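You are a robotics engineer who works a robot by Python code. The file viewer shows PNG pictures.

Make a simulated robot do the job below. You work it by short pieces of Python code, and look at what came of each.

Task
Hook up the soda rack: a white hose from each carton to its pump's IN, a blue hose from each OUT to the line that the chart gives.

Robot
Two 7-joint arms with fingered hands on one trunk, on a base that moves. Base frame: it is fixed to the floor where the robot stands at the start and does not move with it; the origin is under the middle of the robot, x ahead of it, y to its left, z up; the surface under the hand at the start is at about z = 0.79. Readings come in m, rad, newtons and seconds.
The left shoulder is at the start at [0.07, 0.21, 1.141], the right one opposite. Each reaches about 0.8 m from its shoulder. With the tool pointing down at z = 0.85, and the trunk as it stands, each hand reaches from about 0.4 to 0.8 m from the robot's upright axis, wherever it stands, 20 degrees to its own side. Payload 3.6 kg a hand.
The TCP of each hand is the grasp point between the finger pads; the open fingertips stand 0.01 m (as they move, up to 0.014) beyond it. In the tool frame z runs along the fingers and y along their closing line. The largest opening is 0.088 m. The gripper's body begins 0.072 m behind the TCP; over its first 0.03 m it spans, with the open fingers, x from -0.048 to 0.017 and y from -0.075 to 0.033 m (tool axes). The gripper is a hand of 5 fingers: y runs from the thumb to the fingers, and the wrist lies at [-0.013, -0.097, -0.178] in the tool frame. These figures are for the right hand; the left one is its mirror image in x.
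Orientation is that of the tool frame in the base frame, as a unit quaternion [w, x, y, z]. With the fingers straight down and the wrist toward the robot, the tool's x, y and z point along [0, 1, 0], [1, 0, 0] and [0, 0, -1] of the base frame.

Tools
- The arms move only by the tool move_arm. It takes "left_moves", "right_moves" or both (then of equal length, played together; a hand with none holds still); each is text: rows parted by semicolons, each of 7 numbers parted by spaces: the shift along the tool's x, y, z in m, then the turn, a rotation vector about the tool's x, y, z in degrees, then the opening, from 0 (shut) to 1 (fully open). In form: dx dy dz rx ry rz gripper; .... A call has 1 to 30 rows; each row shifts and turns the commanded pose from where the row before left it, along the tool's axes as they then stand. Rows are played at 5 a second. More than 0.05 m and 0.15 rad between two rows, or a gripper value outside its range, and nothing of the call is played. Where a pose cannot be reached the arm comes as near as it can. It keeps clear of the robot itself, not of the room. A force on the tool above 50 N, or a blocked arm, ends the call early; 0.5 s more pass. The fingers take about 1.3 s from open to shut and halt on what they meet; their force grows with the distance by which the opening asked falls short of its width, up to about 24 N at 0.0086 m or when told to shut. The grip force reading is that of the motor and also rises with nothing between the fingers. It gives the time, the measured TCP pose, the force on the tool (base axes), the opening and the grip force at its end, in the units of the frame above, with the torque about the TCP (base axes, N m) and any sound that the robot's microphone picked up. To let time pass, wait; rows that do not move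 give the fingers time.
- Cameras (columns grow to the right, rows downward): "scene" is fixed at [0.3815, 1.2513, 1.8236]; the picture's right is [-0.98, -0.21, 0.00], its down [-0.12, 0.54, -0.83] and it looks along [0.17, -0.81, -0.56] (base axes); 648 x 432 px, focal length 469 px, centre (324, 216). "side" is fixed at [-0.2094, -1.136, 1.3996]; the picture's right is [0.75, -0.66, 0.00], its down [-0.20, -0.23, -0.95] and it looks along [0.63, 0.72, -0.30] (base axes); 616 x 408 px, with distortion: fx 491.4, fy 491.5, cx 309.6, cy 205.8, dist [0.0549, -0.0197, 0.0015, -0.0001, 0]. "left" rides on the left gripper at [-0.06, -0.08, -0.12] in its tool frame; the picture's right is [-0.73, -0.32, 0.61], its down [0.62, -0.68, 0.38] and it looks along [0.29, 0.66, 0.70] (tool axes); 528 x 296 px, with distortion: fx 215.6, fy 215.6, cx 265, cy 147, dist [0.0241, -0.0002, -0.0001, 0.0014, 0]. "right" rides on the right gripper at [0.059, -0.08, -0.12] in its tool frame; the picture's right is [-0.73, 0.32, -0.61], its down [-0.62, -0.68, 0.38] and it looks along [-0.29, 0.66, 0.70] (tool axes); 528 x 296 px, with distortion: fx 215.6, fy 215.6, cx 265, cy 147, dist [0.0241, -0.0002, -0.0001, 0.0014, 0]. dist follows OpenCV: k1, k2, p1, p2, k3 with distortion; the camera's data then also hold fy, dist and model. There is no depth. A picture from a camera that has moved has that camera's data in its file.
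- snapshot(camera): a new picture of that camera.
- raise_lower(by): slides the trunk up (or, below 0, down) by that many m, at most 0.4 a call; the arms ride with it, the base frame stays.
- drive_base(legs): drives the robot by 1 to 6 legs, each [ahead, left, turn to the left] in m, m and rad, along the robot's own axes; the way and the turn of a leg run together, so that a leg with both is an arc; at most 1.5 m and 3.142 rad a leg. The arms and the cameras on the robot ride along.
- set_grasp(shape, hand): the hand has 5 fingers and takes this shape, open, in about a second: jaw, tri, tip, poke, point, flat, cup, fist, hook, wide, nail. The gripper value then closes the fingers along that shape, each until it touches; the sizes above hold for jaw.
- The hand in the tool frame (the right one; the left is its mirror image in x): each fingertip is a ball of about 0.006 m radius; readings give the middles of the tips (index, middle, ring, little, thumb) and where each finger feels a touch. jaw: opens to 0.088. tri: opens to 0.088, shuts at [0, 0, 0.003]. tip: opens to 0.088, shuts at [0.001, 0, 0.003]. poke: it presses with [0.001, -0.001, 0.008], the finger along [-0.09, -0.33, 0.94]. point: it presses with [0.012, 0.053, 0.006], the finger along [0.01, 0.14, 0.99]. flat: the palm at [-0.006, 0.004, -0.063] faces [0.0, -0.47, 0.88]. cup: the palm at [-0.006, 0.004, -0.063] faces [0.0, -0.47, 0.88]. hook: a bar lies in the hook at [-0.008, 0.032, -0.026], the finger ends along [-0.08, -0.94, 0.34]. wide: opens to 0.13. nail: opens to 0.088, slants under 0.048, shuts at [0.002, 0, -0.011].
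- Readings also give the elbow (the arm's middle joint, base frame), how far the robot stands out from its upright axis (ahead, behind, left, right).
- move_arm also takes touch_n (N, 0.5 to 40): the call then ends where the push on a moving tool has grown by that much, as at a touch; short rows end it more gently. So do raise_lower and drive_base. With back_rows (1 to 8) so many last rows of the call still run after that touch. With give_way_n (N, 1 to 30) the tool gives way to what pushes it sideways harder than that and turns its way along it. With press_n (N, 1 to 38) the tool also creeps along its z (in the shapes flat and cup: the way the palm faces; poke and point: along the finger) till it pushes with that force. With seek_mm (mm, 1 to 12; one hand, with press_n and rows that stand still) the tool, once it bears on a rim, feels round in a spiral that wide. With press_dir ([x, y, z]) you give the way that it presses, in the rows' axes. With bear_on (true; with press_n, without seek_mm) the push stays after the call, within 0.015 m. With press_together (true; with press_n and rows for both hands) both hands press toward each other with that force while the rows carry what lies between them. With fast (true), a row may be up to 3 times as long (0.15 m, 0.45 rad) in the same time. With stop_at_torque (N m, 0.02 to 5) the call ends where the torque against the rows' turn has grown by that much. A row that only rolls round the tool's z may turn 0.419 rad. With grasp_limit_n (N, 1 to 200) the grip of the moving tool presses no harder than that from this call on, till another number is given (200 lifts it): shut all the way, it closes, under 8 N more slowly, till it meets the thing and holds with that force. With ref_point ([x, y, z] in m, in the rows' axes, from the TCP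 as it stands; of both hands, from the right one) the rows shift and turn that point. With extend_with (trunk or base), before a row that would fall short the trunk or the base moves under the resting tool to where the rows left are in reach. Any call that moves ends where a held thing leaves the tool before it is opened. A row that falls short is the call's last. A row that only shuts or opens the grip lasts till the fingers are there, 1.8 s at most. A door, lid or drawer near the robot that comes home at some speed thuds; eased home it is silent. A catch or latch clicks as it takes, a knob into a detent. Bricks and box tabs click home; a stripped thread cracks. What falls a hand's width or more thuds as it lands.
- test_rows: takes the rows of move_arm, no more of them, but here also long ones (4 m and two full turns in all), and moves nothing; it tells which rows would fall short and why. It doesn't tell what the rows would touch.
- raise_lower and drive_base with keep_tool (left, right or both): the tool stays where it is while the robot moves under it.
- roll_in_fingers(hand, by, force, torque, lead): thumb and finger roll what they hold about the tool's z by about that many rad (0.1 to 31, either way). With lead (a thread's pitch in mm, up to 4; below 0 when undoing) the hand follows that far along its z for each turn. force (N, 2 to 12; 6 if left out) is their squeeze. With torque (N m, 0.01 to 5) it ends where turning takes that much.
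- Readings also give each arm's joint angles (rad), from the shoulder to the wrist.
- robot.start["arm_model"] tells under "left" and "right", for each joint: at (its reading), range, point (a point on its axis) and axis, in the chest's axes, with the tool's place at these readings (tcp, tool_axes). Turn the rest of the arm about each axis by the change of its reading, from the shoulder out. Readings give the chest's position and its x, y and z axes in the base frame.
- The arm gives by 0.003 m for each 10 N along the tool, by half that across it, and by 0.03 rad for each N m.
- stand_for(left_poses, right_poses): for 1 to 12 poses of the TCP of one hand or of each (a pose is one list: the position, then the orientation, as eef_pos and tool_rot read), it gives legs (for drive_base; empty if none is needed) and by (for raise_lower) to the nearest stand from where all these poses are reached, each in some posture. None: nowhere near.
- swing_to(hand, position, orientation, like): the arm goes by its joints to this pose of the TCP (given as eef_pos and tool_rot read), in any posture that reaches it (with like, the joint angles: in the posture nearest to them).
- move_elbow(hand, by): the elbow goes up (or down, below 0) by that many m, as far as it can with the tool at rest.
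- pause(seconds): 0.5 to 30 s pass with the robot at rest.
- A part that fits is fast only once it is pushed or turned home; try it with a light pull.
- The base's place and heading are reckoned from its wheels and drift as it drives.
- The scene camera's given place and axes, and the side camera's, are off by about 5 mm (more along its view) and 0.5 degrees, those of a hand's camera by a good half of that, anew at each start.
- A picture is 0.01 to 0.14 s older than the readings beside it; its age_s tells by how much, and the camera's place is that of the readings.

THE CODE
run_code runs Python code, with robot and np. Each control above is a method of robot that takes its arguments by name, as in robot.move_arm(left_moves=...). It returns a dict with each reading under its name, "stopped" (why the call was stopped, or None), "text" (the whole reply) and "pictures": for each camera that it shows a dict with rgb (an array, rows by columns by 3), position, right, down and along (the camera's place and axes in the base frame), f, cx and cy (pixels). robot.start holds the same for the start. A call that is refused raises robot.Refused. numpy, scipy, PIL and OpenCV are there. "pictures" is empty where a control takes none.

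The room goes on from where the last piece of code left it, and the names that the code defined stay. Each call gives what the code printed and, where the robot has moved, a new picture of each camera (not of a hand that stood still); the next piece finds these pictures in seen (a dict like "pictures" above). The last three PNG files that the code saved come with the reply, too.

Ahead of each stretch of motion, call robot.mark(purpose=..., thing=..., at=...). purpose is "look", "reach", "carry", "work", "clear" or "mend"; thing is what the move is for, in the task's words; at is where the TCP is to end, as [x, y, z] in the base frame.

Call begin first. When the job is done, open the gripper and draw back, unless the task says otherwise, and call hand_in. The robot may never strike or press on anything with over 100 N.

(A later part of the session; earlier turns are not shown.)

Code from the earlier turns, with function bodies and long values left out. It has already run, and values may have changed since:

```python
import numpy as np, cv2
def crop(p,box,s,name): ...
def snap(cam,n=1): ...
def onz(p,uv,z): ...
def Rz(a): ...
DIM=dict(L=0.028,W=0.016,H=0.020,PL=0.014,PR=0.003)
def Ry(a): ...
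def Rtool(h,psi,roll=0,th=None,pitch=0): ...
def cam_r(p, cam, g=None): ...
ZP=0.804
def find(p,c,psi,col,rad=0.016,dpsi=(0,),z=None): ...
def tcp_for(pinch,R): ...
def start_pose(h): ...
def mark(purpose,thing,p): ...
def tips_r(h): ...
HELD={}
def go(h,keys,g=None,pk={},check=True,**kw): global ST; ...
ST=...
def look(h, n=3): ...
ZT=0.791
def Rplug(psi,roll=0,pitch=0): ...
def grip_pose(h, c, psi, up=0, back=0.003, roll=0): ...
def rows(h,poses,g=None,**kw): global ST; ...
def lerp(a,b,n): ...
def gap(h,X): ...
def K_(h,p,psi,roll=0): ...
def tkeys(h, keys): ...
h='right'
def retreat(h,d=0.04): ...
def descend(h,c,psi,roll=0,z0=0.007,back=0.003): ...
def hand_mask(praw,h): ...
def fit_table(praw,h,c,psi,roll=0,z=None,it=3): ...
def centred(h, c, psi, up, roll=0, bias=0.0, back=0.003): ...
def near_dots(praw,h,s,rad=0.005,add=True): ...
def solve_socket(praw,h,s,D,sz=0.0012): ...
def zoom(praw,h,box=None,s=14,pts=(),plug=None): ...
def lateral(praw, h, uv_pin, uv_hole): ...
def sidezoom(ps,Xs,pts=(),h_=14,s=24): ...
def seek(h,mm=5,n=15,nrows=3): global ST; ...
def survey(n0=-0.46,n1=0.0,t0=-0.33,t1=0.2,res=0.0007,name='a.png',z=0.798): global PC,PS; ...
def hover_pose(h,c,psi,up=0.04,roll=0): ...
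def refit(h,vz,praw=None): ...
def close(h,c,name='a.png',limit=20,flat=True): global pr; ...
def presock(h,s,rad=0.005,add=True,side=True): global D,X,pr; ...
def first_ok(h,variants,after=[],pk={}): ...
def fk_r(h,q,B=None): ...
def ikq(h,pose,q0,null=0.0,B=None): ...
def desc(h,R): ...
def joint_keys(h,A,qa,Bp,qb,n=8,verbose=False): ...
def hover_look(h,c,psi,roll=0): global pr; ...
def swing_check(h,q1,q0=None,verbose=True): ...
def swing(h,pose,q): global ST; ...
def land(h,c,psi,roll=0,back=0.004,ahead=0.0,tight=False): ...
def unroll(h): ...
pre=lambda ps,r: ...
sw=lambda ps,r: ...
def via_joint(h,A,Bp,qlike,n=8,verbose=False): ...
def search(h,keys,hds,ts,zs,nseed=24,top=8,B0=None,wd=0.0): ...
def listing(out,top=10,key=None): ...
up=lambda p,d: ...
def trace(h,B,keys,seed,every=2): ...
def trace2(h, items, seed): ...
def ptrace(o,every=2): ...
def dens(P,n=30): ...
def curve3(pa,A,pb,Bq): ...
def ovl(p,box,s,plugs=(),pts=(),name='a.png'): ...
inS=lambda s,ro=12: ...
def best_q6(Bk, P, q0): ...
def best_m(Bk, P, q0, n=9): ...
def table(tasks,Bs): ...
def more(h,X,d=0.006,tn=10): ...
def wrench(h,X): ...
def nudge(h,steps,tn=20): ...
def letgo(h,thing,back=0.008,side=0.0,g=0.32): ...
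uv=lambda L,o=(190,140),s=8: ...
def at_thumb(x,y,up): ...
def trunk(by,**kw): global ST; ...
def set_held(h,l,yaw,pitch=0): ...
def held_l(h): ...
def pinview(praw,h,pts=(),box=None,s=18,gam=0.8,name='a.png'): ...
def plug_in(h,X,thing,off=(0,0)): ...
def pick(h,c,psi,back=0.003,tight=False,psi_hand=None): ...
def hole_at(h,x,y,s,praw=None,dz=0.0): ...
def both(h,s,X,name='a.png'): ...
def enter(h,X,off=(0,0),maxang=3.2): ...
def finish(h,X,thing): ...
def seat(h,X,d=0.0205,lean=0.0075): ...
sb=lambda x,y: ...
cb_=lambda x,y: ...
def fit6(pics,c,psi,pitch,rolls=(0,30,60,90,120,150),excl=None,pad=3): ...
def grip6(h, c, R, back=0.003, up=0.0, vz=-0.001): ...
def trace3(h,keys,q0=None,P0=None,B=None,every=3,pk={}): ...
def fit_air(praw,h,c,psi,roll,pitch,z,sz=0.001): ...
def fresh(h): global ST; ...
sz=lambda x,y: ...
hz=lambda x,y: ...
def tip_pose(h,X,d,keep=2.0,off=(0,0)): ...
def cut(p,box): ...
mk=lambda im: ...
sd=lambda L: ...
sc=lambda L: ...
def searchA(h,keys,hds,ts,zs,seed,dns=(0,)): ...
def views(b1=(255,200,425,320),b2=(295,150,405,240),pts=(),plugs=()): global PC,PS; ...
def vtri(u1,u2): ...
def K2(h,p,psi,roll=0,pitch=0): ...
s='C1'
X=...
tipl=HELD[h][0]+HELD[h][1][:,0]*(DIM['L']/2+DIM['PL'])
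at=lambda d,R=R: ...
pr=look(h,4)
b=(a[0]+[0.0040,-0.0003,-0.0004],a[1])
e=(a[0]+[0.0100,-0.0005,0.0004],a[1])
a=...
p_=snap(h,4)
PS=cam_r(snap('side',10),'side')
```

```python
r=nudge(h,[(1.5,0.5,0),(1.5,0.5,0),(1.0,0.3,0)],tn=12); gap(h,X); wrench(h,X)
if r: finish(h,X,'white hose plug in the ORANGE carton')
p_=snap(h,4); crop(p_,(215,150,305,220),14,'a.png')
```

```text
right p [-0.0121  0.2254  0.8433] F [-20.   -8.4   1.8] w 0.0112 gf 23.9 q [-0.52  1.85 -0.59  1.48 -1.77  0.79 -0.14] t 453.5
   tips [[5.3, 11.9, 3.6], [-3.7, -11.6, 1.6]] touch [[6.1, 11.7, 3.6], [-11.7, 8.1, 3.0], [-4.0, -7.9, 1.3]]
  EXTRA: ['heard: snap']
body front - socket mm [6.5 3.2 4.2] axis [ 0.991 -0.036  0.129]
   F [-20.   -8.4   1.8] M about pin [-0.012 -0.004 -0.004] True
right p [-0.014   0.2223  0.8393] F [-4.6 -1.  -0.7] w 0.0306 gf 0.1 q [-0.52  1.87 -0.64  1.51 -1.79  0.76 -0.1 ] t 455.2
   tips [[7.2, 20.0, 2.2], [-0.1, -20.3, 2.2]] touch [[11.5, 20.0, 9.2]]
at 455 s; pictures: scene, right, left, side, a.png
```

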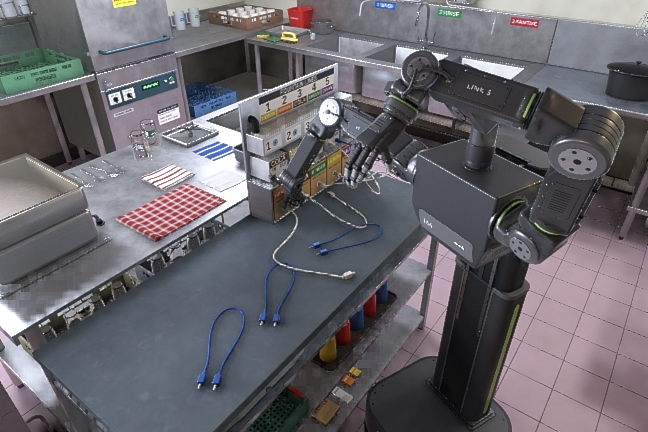

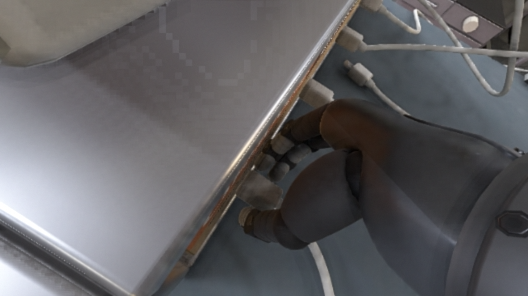

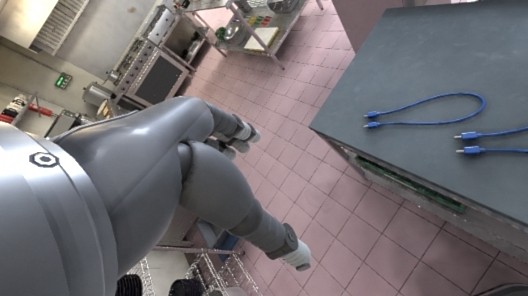

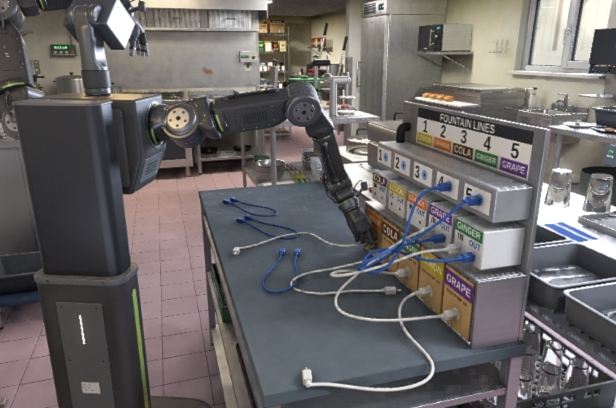

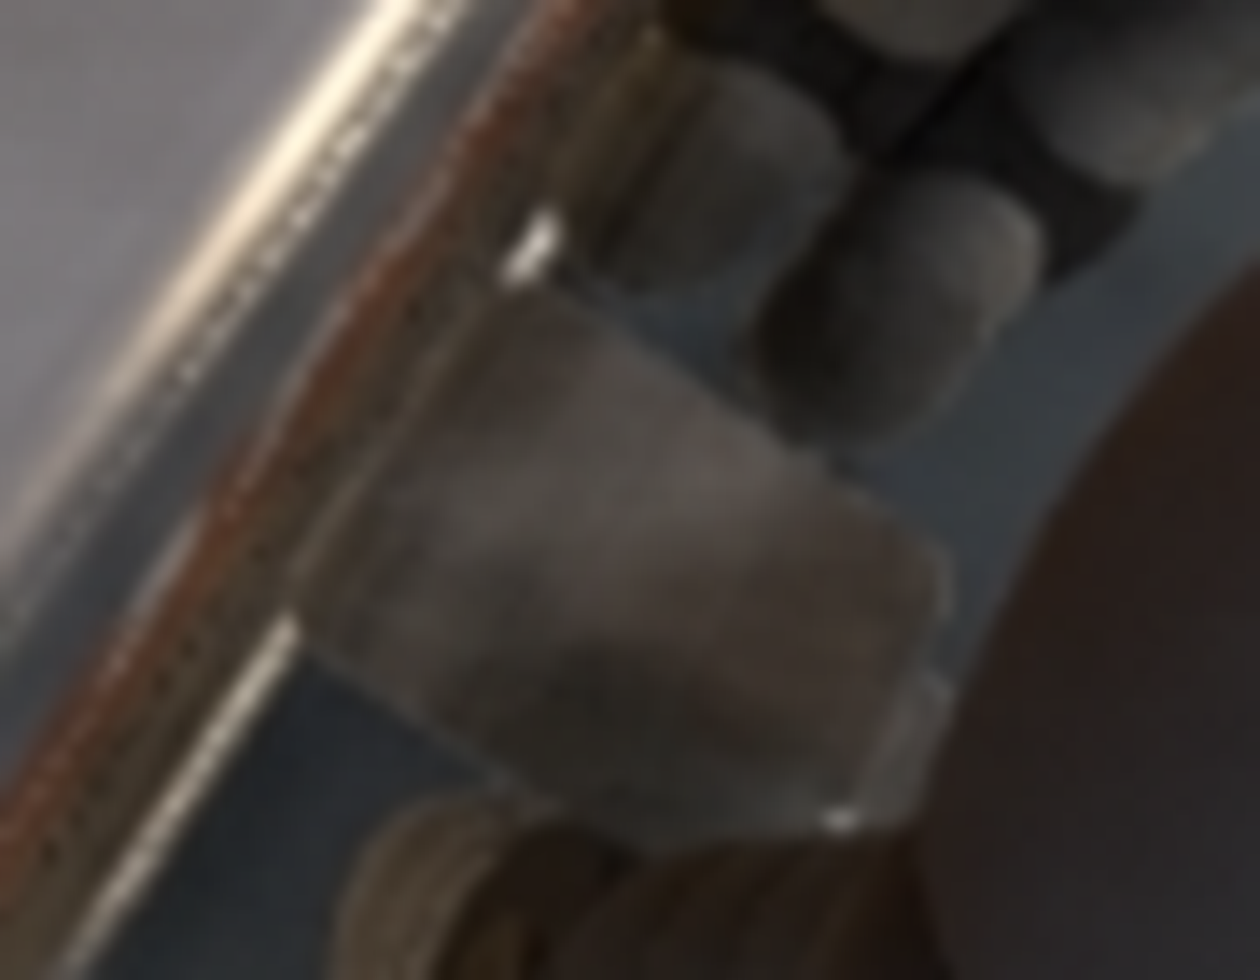

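```python
P=np.array([-0.145,0.009,ZT+0.0035])
def vert(P,psi,upz,side=0.0,pitch=20):
    R=Rtool(h,psi,0,pitch=pitch); p=tcp_for([P[0],P[1],ZT+0.0065+upz],R); return p-R[:,1]*side,R
mark('reach','white hose of the COLA carton',vert(P,-10,0)[0])
a=start_pose(h); ks=[(a[0]+[-0.022,0,0.032],a[1]),K2(h,(-0.10,0.14,0.895),0,6,10),K2(h,(-0.14,0.05,0.87),-8,0,20),vert(P,-10,0.035,0.014)]
trace3(h,ks+[vert(P,-10,0),vert(P+[-0.068,0.04,0],-15,0.003)],every=3)
if go(h,ks,g=0.24):
    pr=look(h); ph=cam_r(pr,h); ovl(ph,(130,80,400,296),6,pts=[P,P+[0.02,-0.004,0],P+[0.04,-0.008,0]],name='a.png')
```

```text
0.47 [-0.07  0.17  0.89] [-0.34  2.1  -0.97  1.8  -1.71  0.66  0.01]
   0.49 [-0.13  0.07  0.88] [-0.28  2.07 -1.25  1.81 -1.52  0.61 -0.21]
   0.72 [-0.16  0.02  0.81] [-0.3   1.84 -1.32  1.66 -1.58  0.58 -0.13]
   0.66 [-0.21  0.05  0.8 ] [-0.3   1.87 -1.28  1.86 -1.74  0.63  0.15]
  min margin 0.43 min |q6| 0.57 11 rows
go 8 rows; off mm [-0.9 -0.6  0.1] deg [-0.31  0.02 -0.08]
right p [-0.1437  0.0223  0.8356] F [-0.9  0.3  0.7] w 0.0202 gf 0.1 q [-0.38  1.94 -1.3   1.67 -1.43  0.52 -0.28] t 457.5
at 457 s; pictures: scene, right, side, a.png
```

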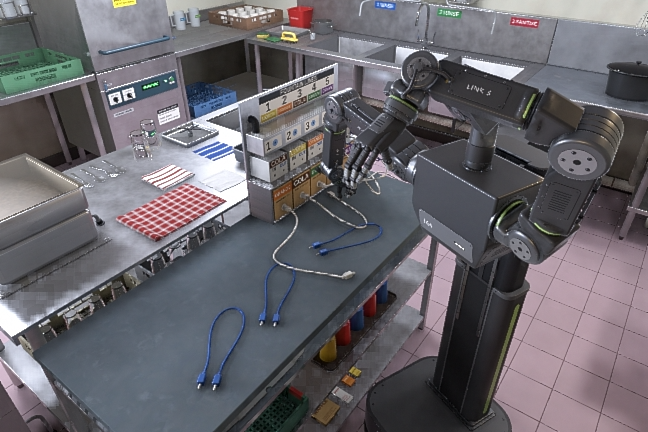

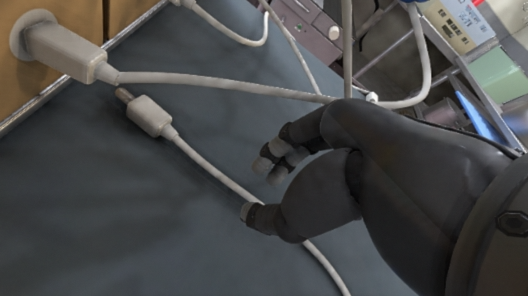

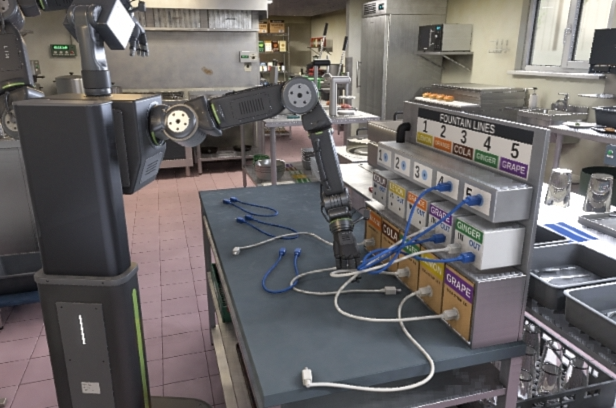

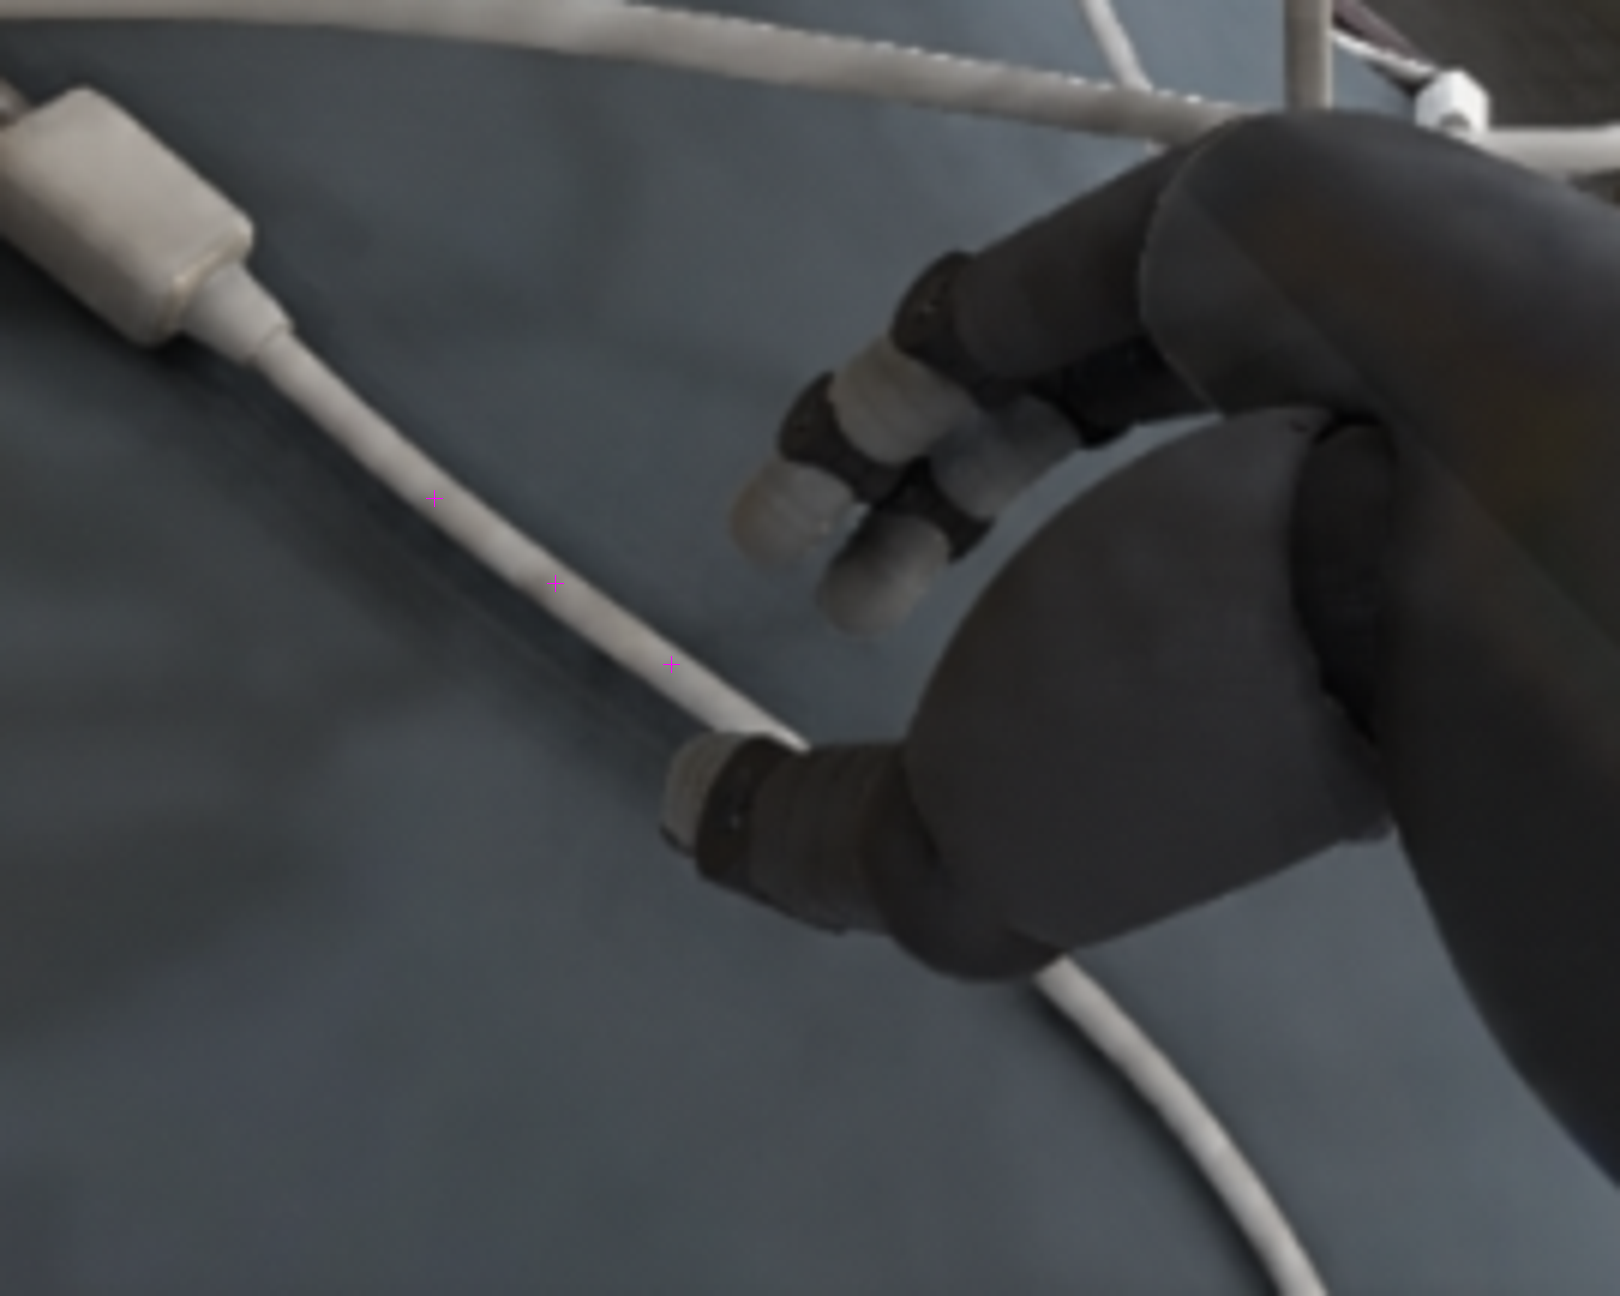

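```python
a=start_pose(h); m=vert(P,-10,0.012,0.001); e=vert(P,-10,-0.003,0.0)
rows(h,lerp(a,m,3)+lerp(m,e,5),touch_n=2.5); print((tips_r(h)[[0,1,4],2]-ZT).round(4))
a=start_pose(h); rows(h,[a,a],g=0.0,grasp_limit_n=10)
pr=snap(h,2); crop(pr,(170,110,350,260),7,'a.png')
```

```text
right p [-0.1455  0.0091  0.8012] F [ 0.8 -0.5  1.1] w 0.0205 gf 0.0 q [-0.4   1.82 -1.28  1.58 -1.49  0.52 -0.25] t 460.3
   tips [[6.5, 16.9, 3.7], [0.0, -17.5, 3.1]] touch [[-11.3, 14.8, 9.5]]
  EXTRA: ["stopped in row 8 (right hand): the force on the tool changed by as much as was asked; the commanded pose now lies on the row's line, as far along as the tool got"]
[0.0071 0.0065 0.007 ]
right p [-0.1459  0.0088  0.8001] F [ 0.3 -0.9  3.1] w 0.0 gf 10.2 q [-0.4   1.82 -1.28  1.58 -1.49  0.52 -0.25] t 461.9
   tips [[7.5, 3.5, 4.5], [0.5, -12.0, 3.6]] touch [[-11.4, 2.2, 9.8]]
at 462 s; pictures: scene, right, side, a.png
```

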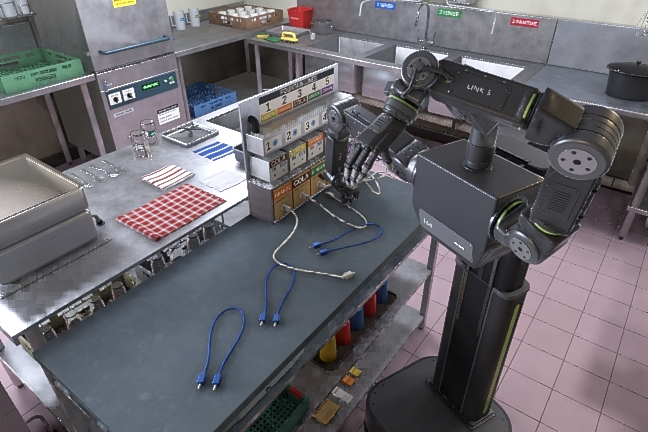

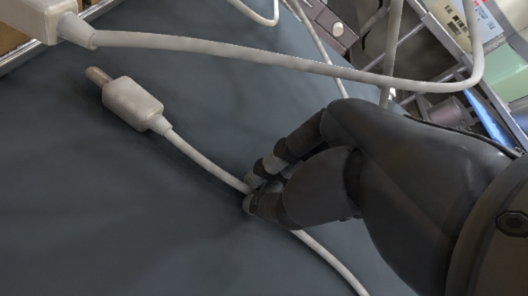

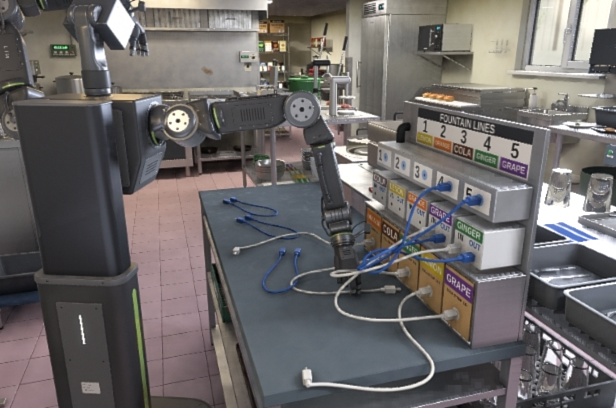

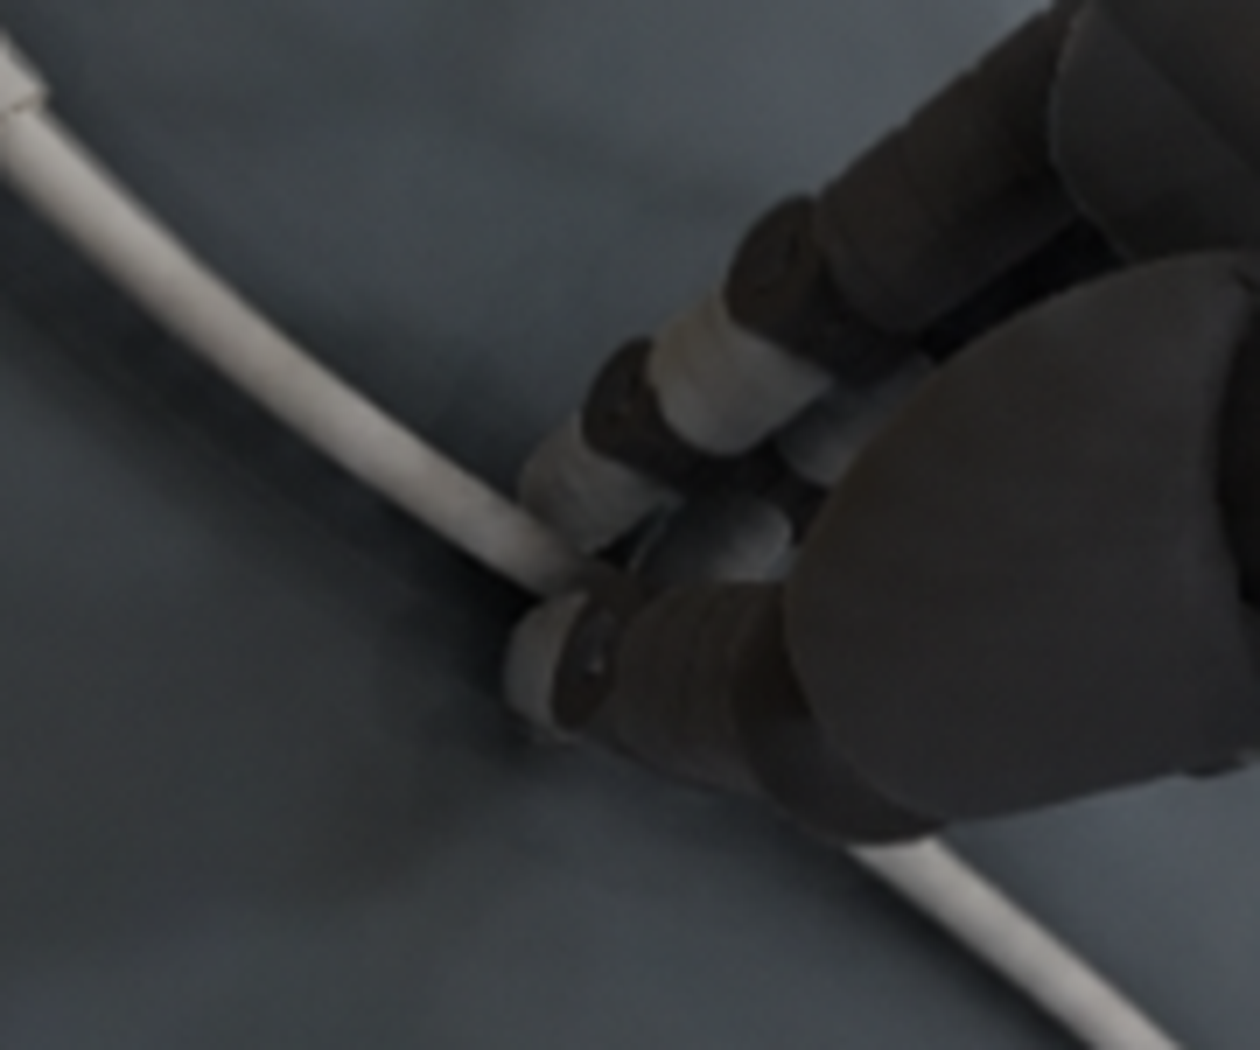

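```python
P2=P+[-0.078,0.034,0]
mark('carry','white hose of the COLA carton',vert(P2,-8,0.004)[0])
go(h,[vert(P+[-0.02,0.012,0],-9,0.005),vert(P2,-6,0.004)],pk=dict(vs=0.02))
pr=look(h); ph=cam_r(pr,h); crop(pr,(0,0,400,296),4,'a.png'); survey(-0.46,0.02,-0.15,0.5,0.0008,'c.png')
```

```text
go 6 rows; off mm [-0.6 -0.6 -1.7] deg [0.31 0.05 0.26]
right p [-0.2239  0.0424  0.8028] F [ 0.4 -0.   0.3] w 0.0 gf 9.3 q [-0.41  1.89 -1.28  1.94 -2.07  0.56  0.37] t 464.0
at 464 s; pictures: scene, right, side, a.png, c.png
```

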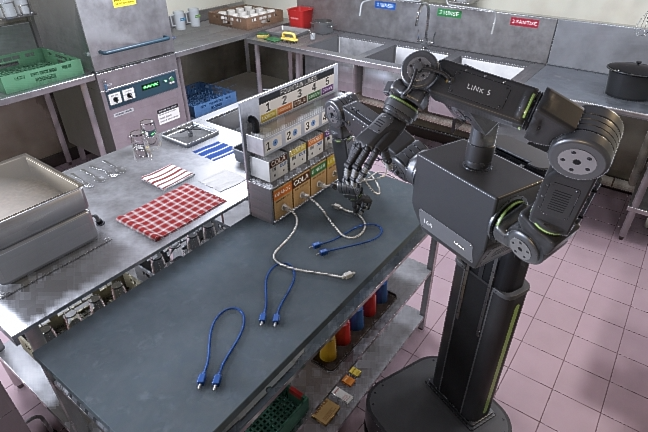

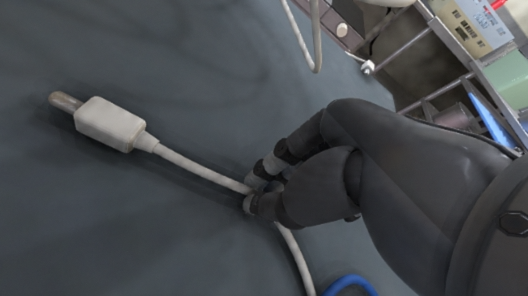

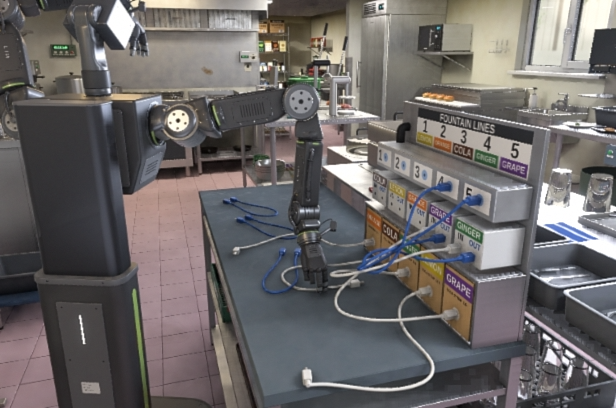

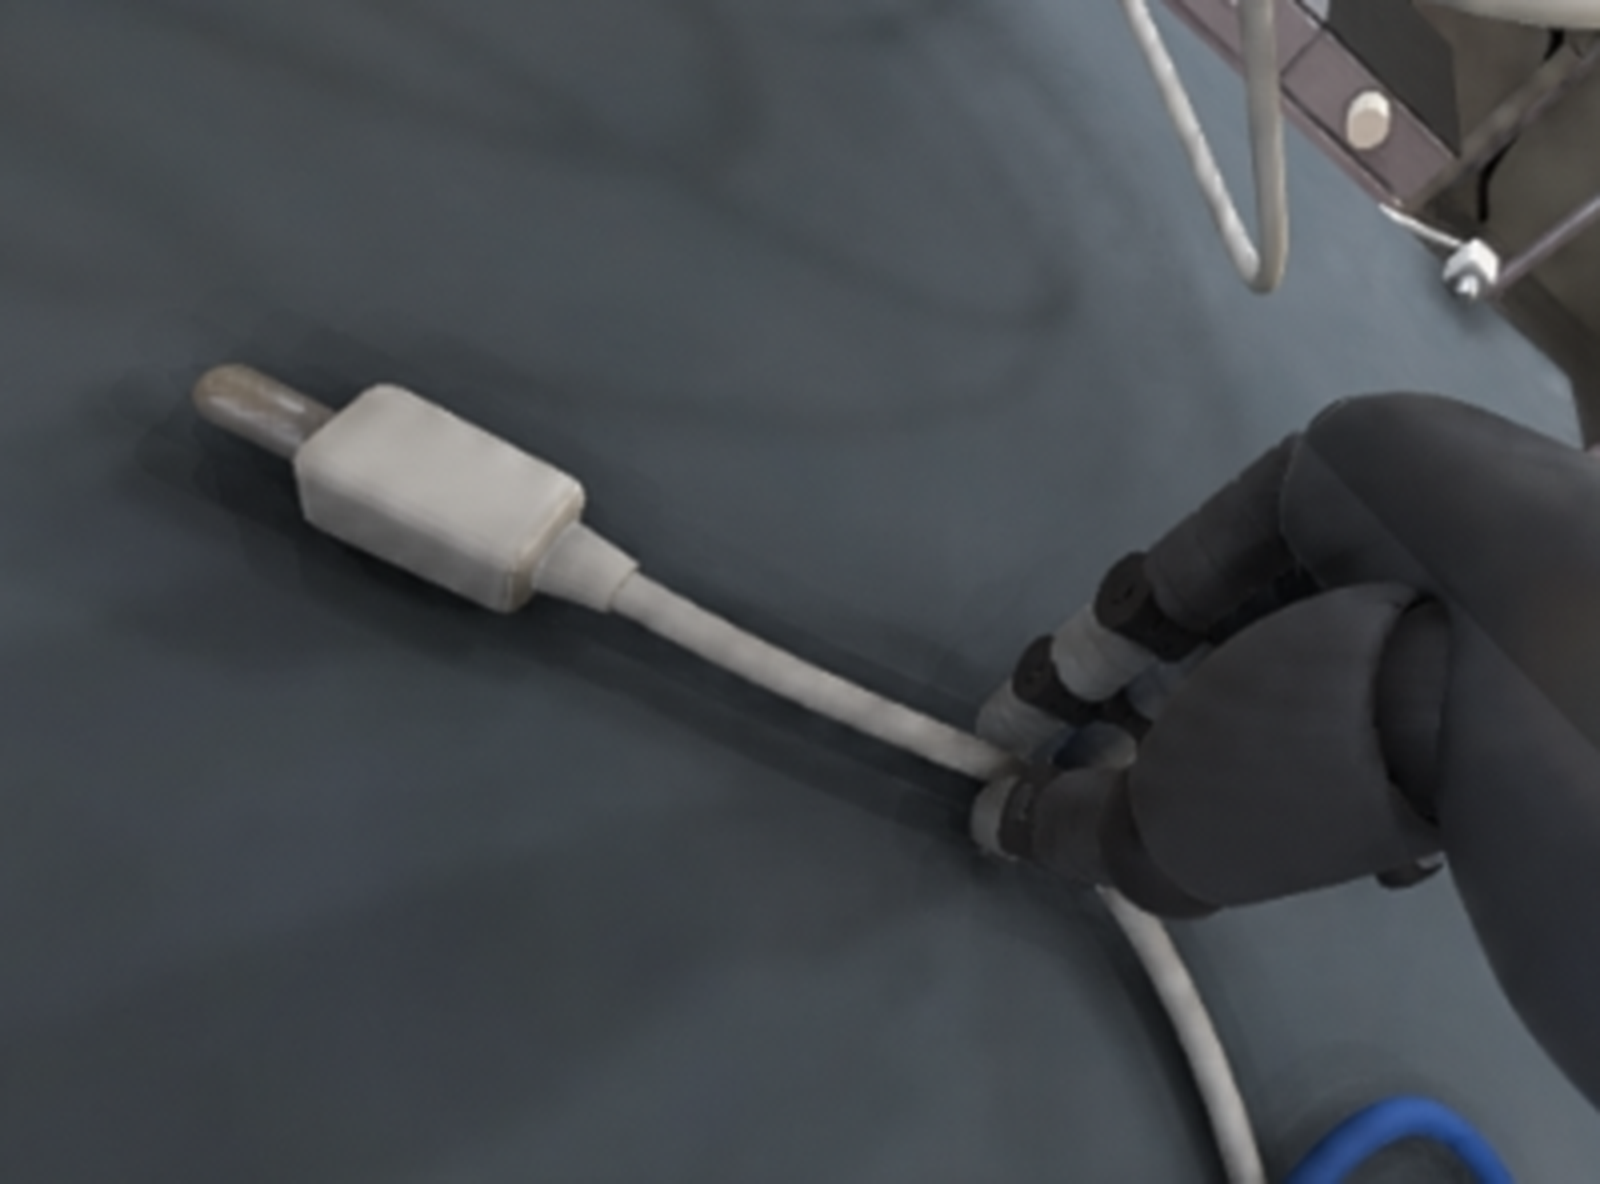

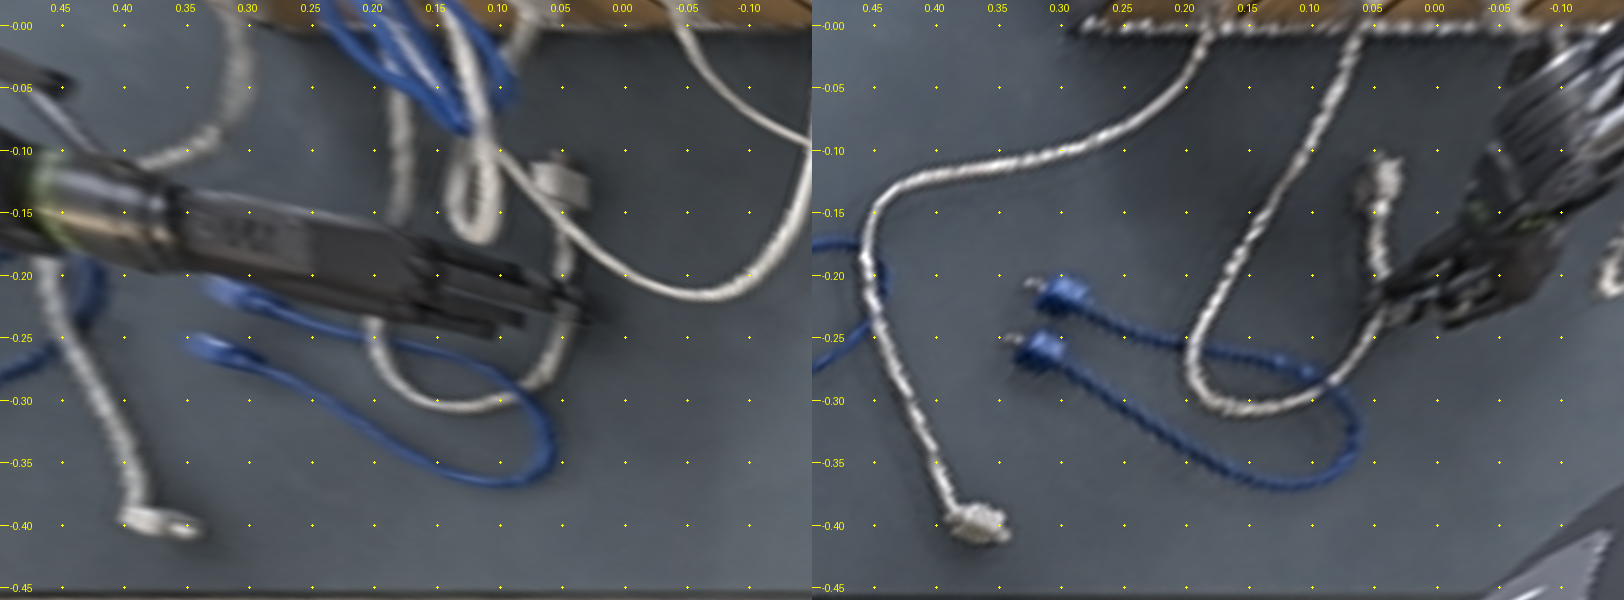

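```python
a=start_pose(h); mark('reach','free plug of the white COLA hose',grip_pose(h,(-0.128,0.048,ZP),0)[0])
rows(h,[a,(up(a[0],0.008),a[1]),(up(a[0],0.02)+[0.006,0,0],a[1])],g=[0.3,0.3,0.3])
pr=look(h); ph=cam_r(pr,h); c,psi,e,s_=find(ph,np.array([-0.128,0.04,ZP]),0,'white',0.03,(-30,-15,0,15)); print(c,psi,e,s_)
ovl(ph,(0,0,400,296),4,[(c,Rplug(psi))],name='a.png')
```

```text
right p [-0.219   0.0434  0.824 ] F [-0.9  0.1  0.3] w 0.0255 gf 0.1 q [-0.41  1.96 -1.29  1.98 -2.03  0.52  0.33] t 465.8
[-0.0823  0.0213  0.7982] -20.57521035101561 1.4142025738978223 0.0
at 466 s; pictures: scene, right, side, a.png
```

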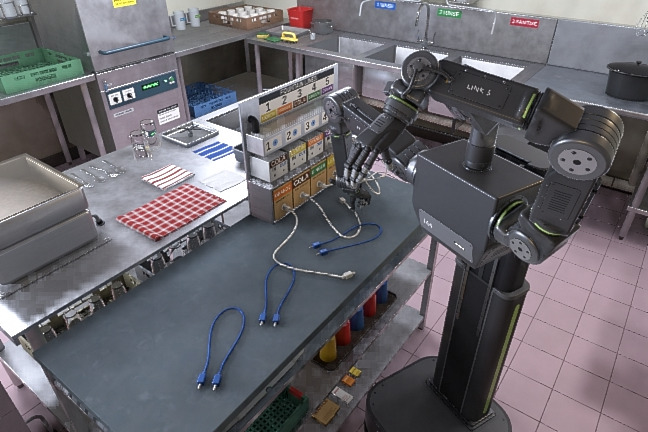

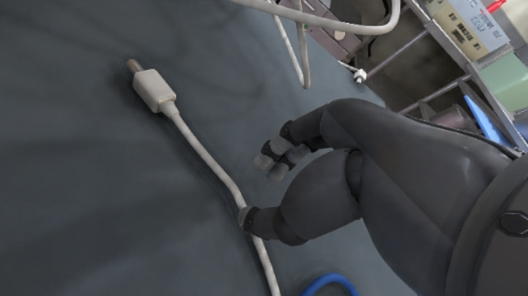

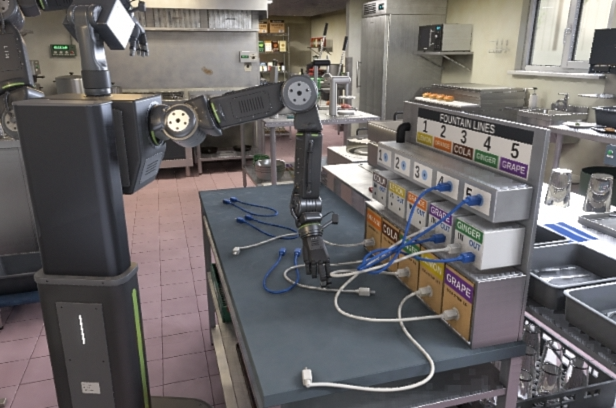

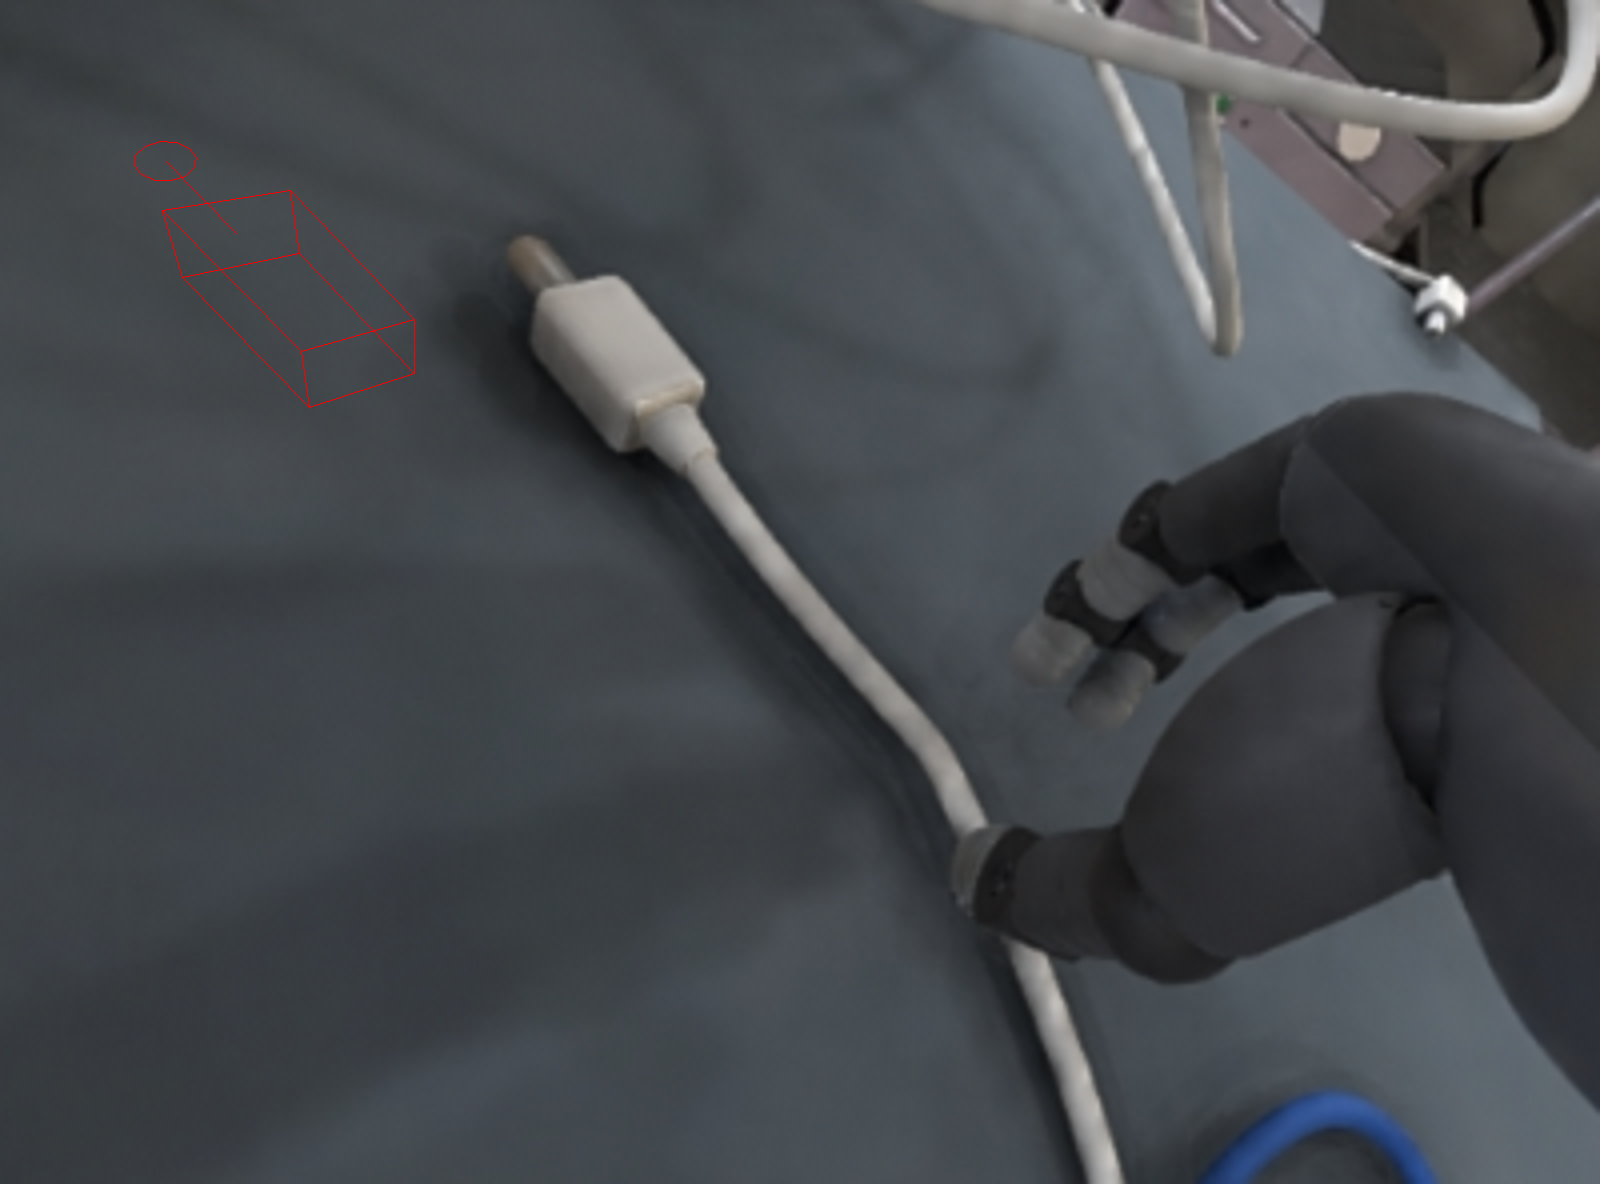

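```python
def px(p,uv,s,o=(0,0),z=None): return onz(p,(np.array(uv,float).reshape(-1,2)+0.5)/s-0.5+np.array(o),ZP if z is None else z)
c0,t0=px(ph,[(615,362),(522,248)],4); ps0=np.degrees(np.arctan2(*(t0-c0)[[1,0]])); print(c0,ps0)
c,psi=fit_table(pr,h,c0,ps0); print(c,psi); ovl(ph,(80,30,240,150),8,[(c,Rplug(psi))],name='c.png')
views((300,240,420,310),(310,160,400,220),pts=[(-0.065,-0.014,0.845),(-0.13,-0.035,0.855),(-0.2,-0.056,0.864)])
```

```text
[-0.1204 -0.0011  0.7982] -25.058620170720058
table fit shift mm [-0.7 -0.5 -0.2] psi -24.8 e 12.6
[-0.1211 -0.0015  0.798 ] -24.754431214682626
scales (300, 240) 12 (310, 160) 15
at 466 s; pictures: c.png, a.png, b.png
```

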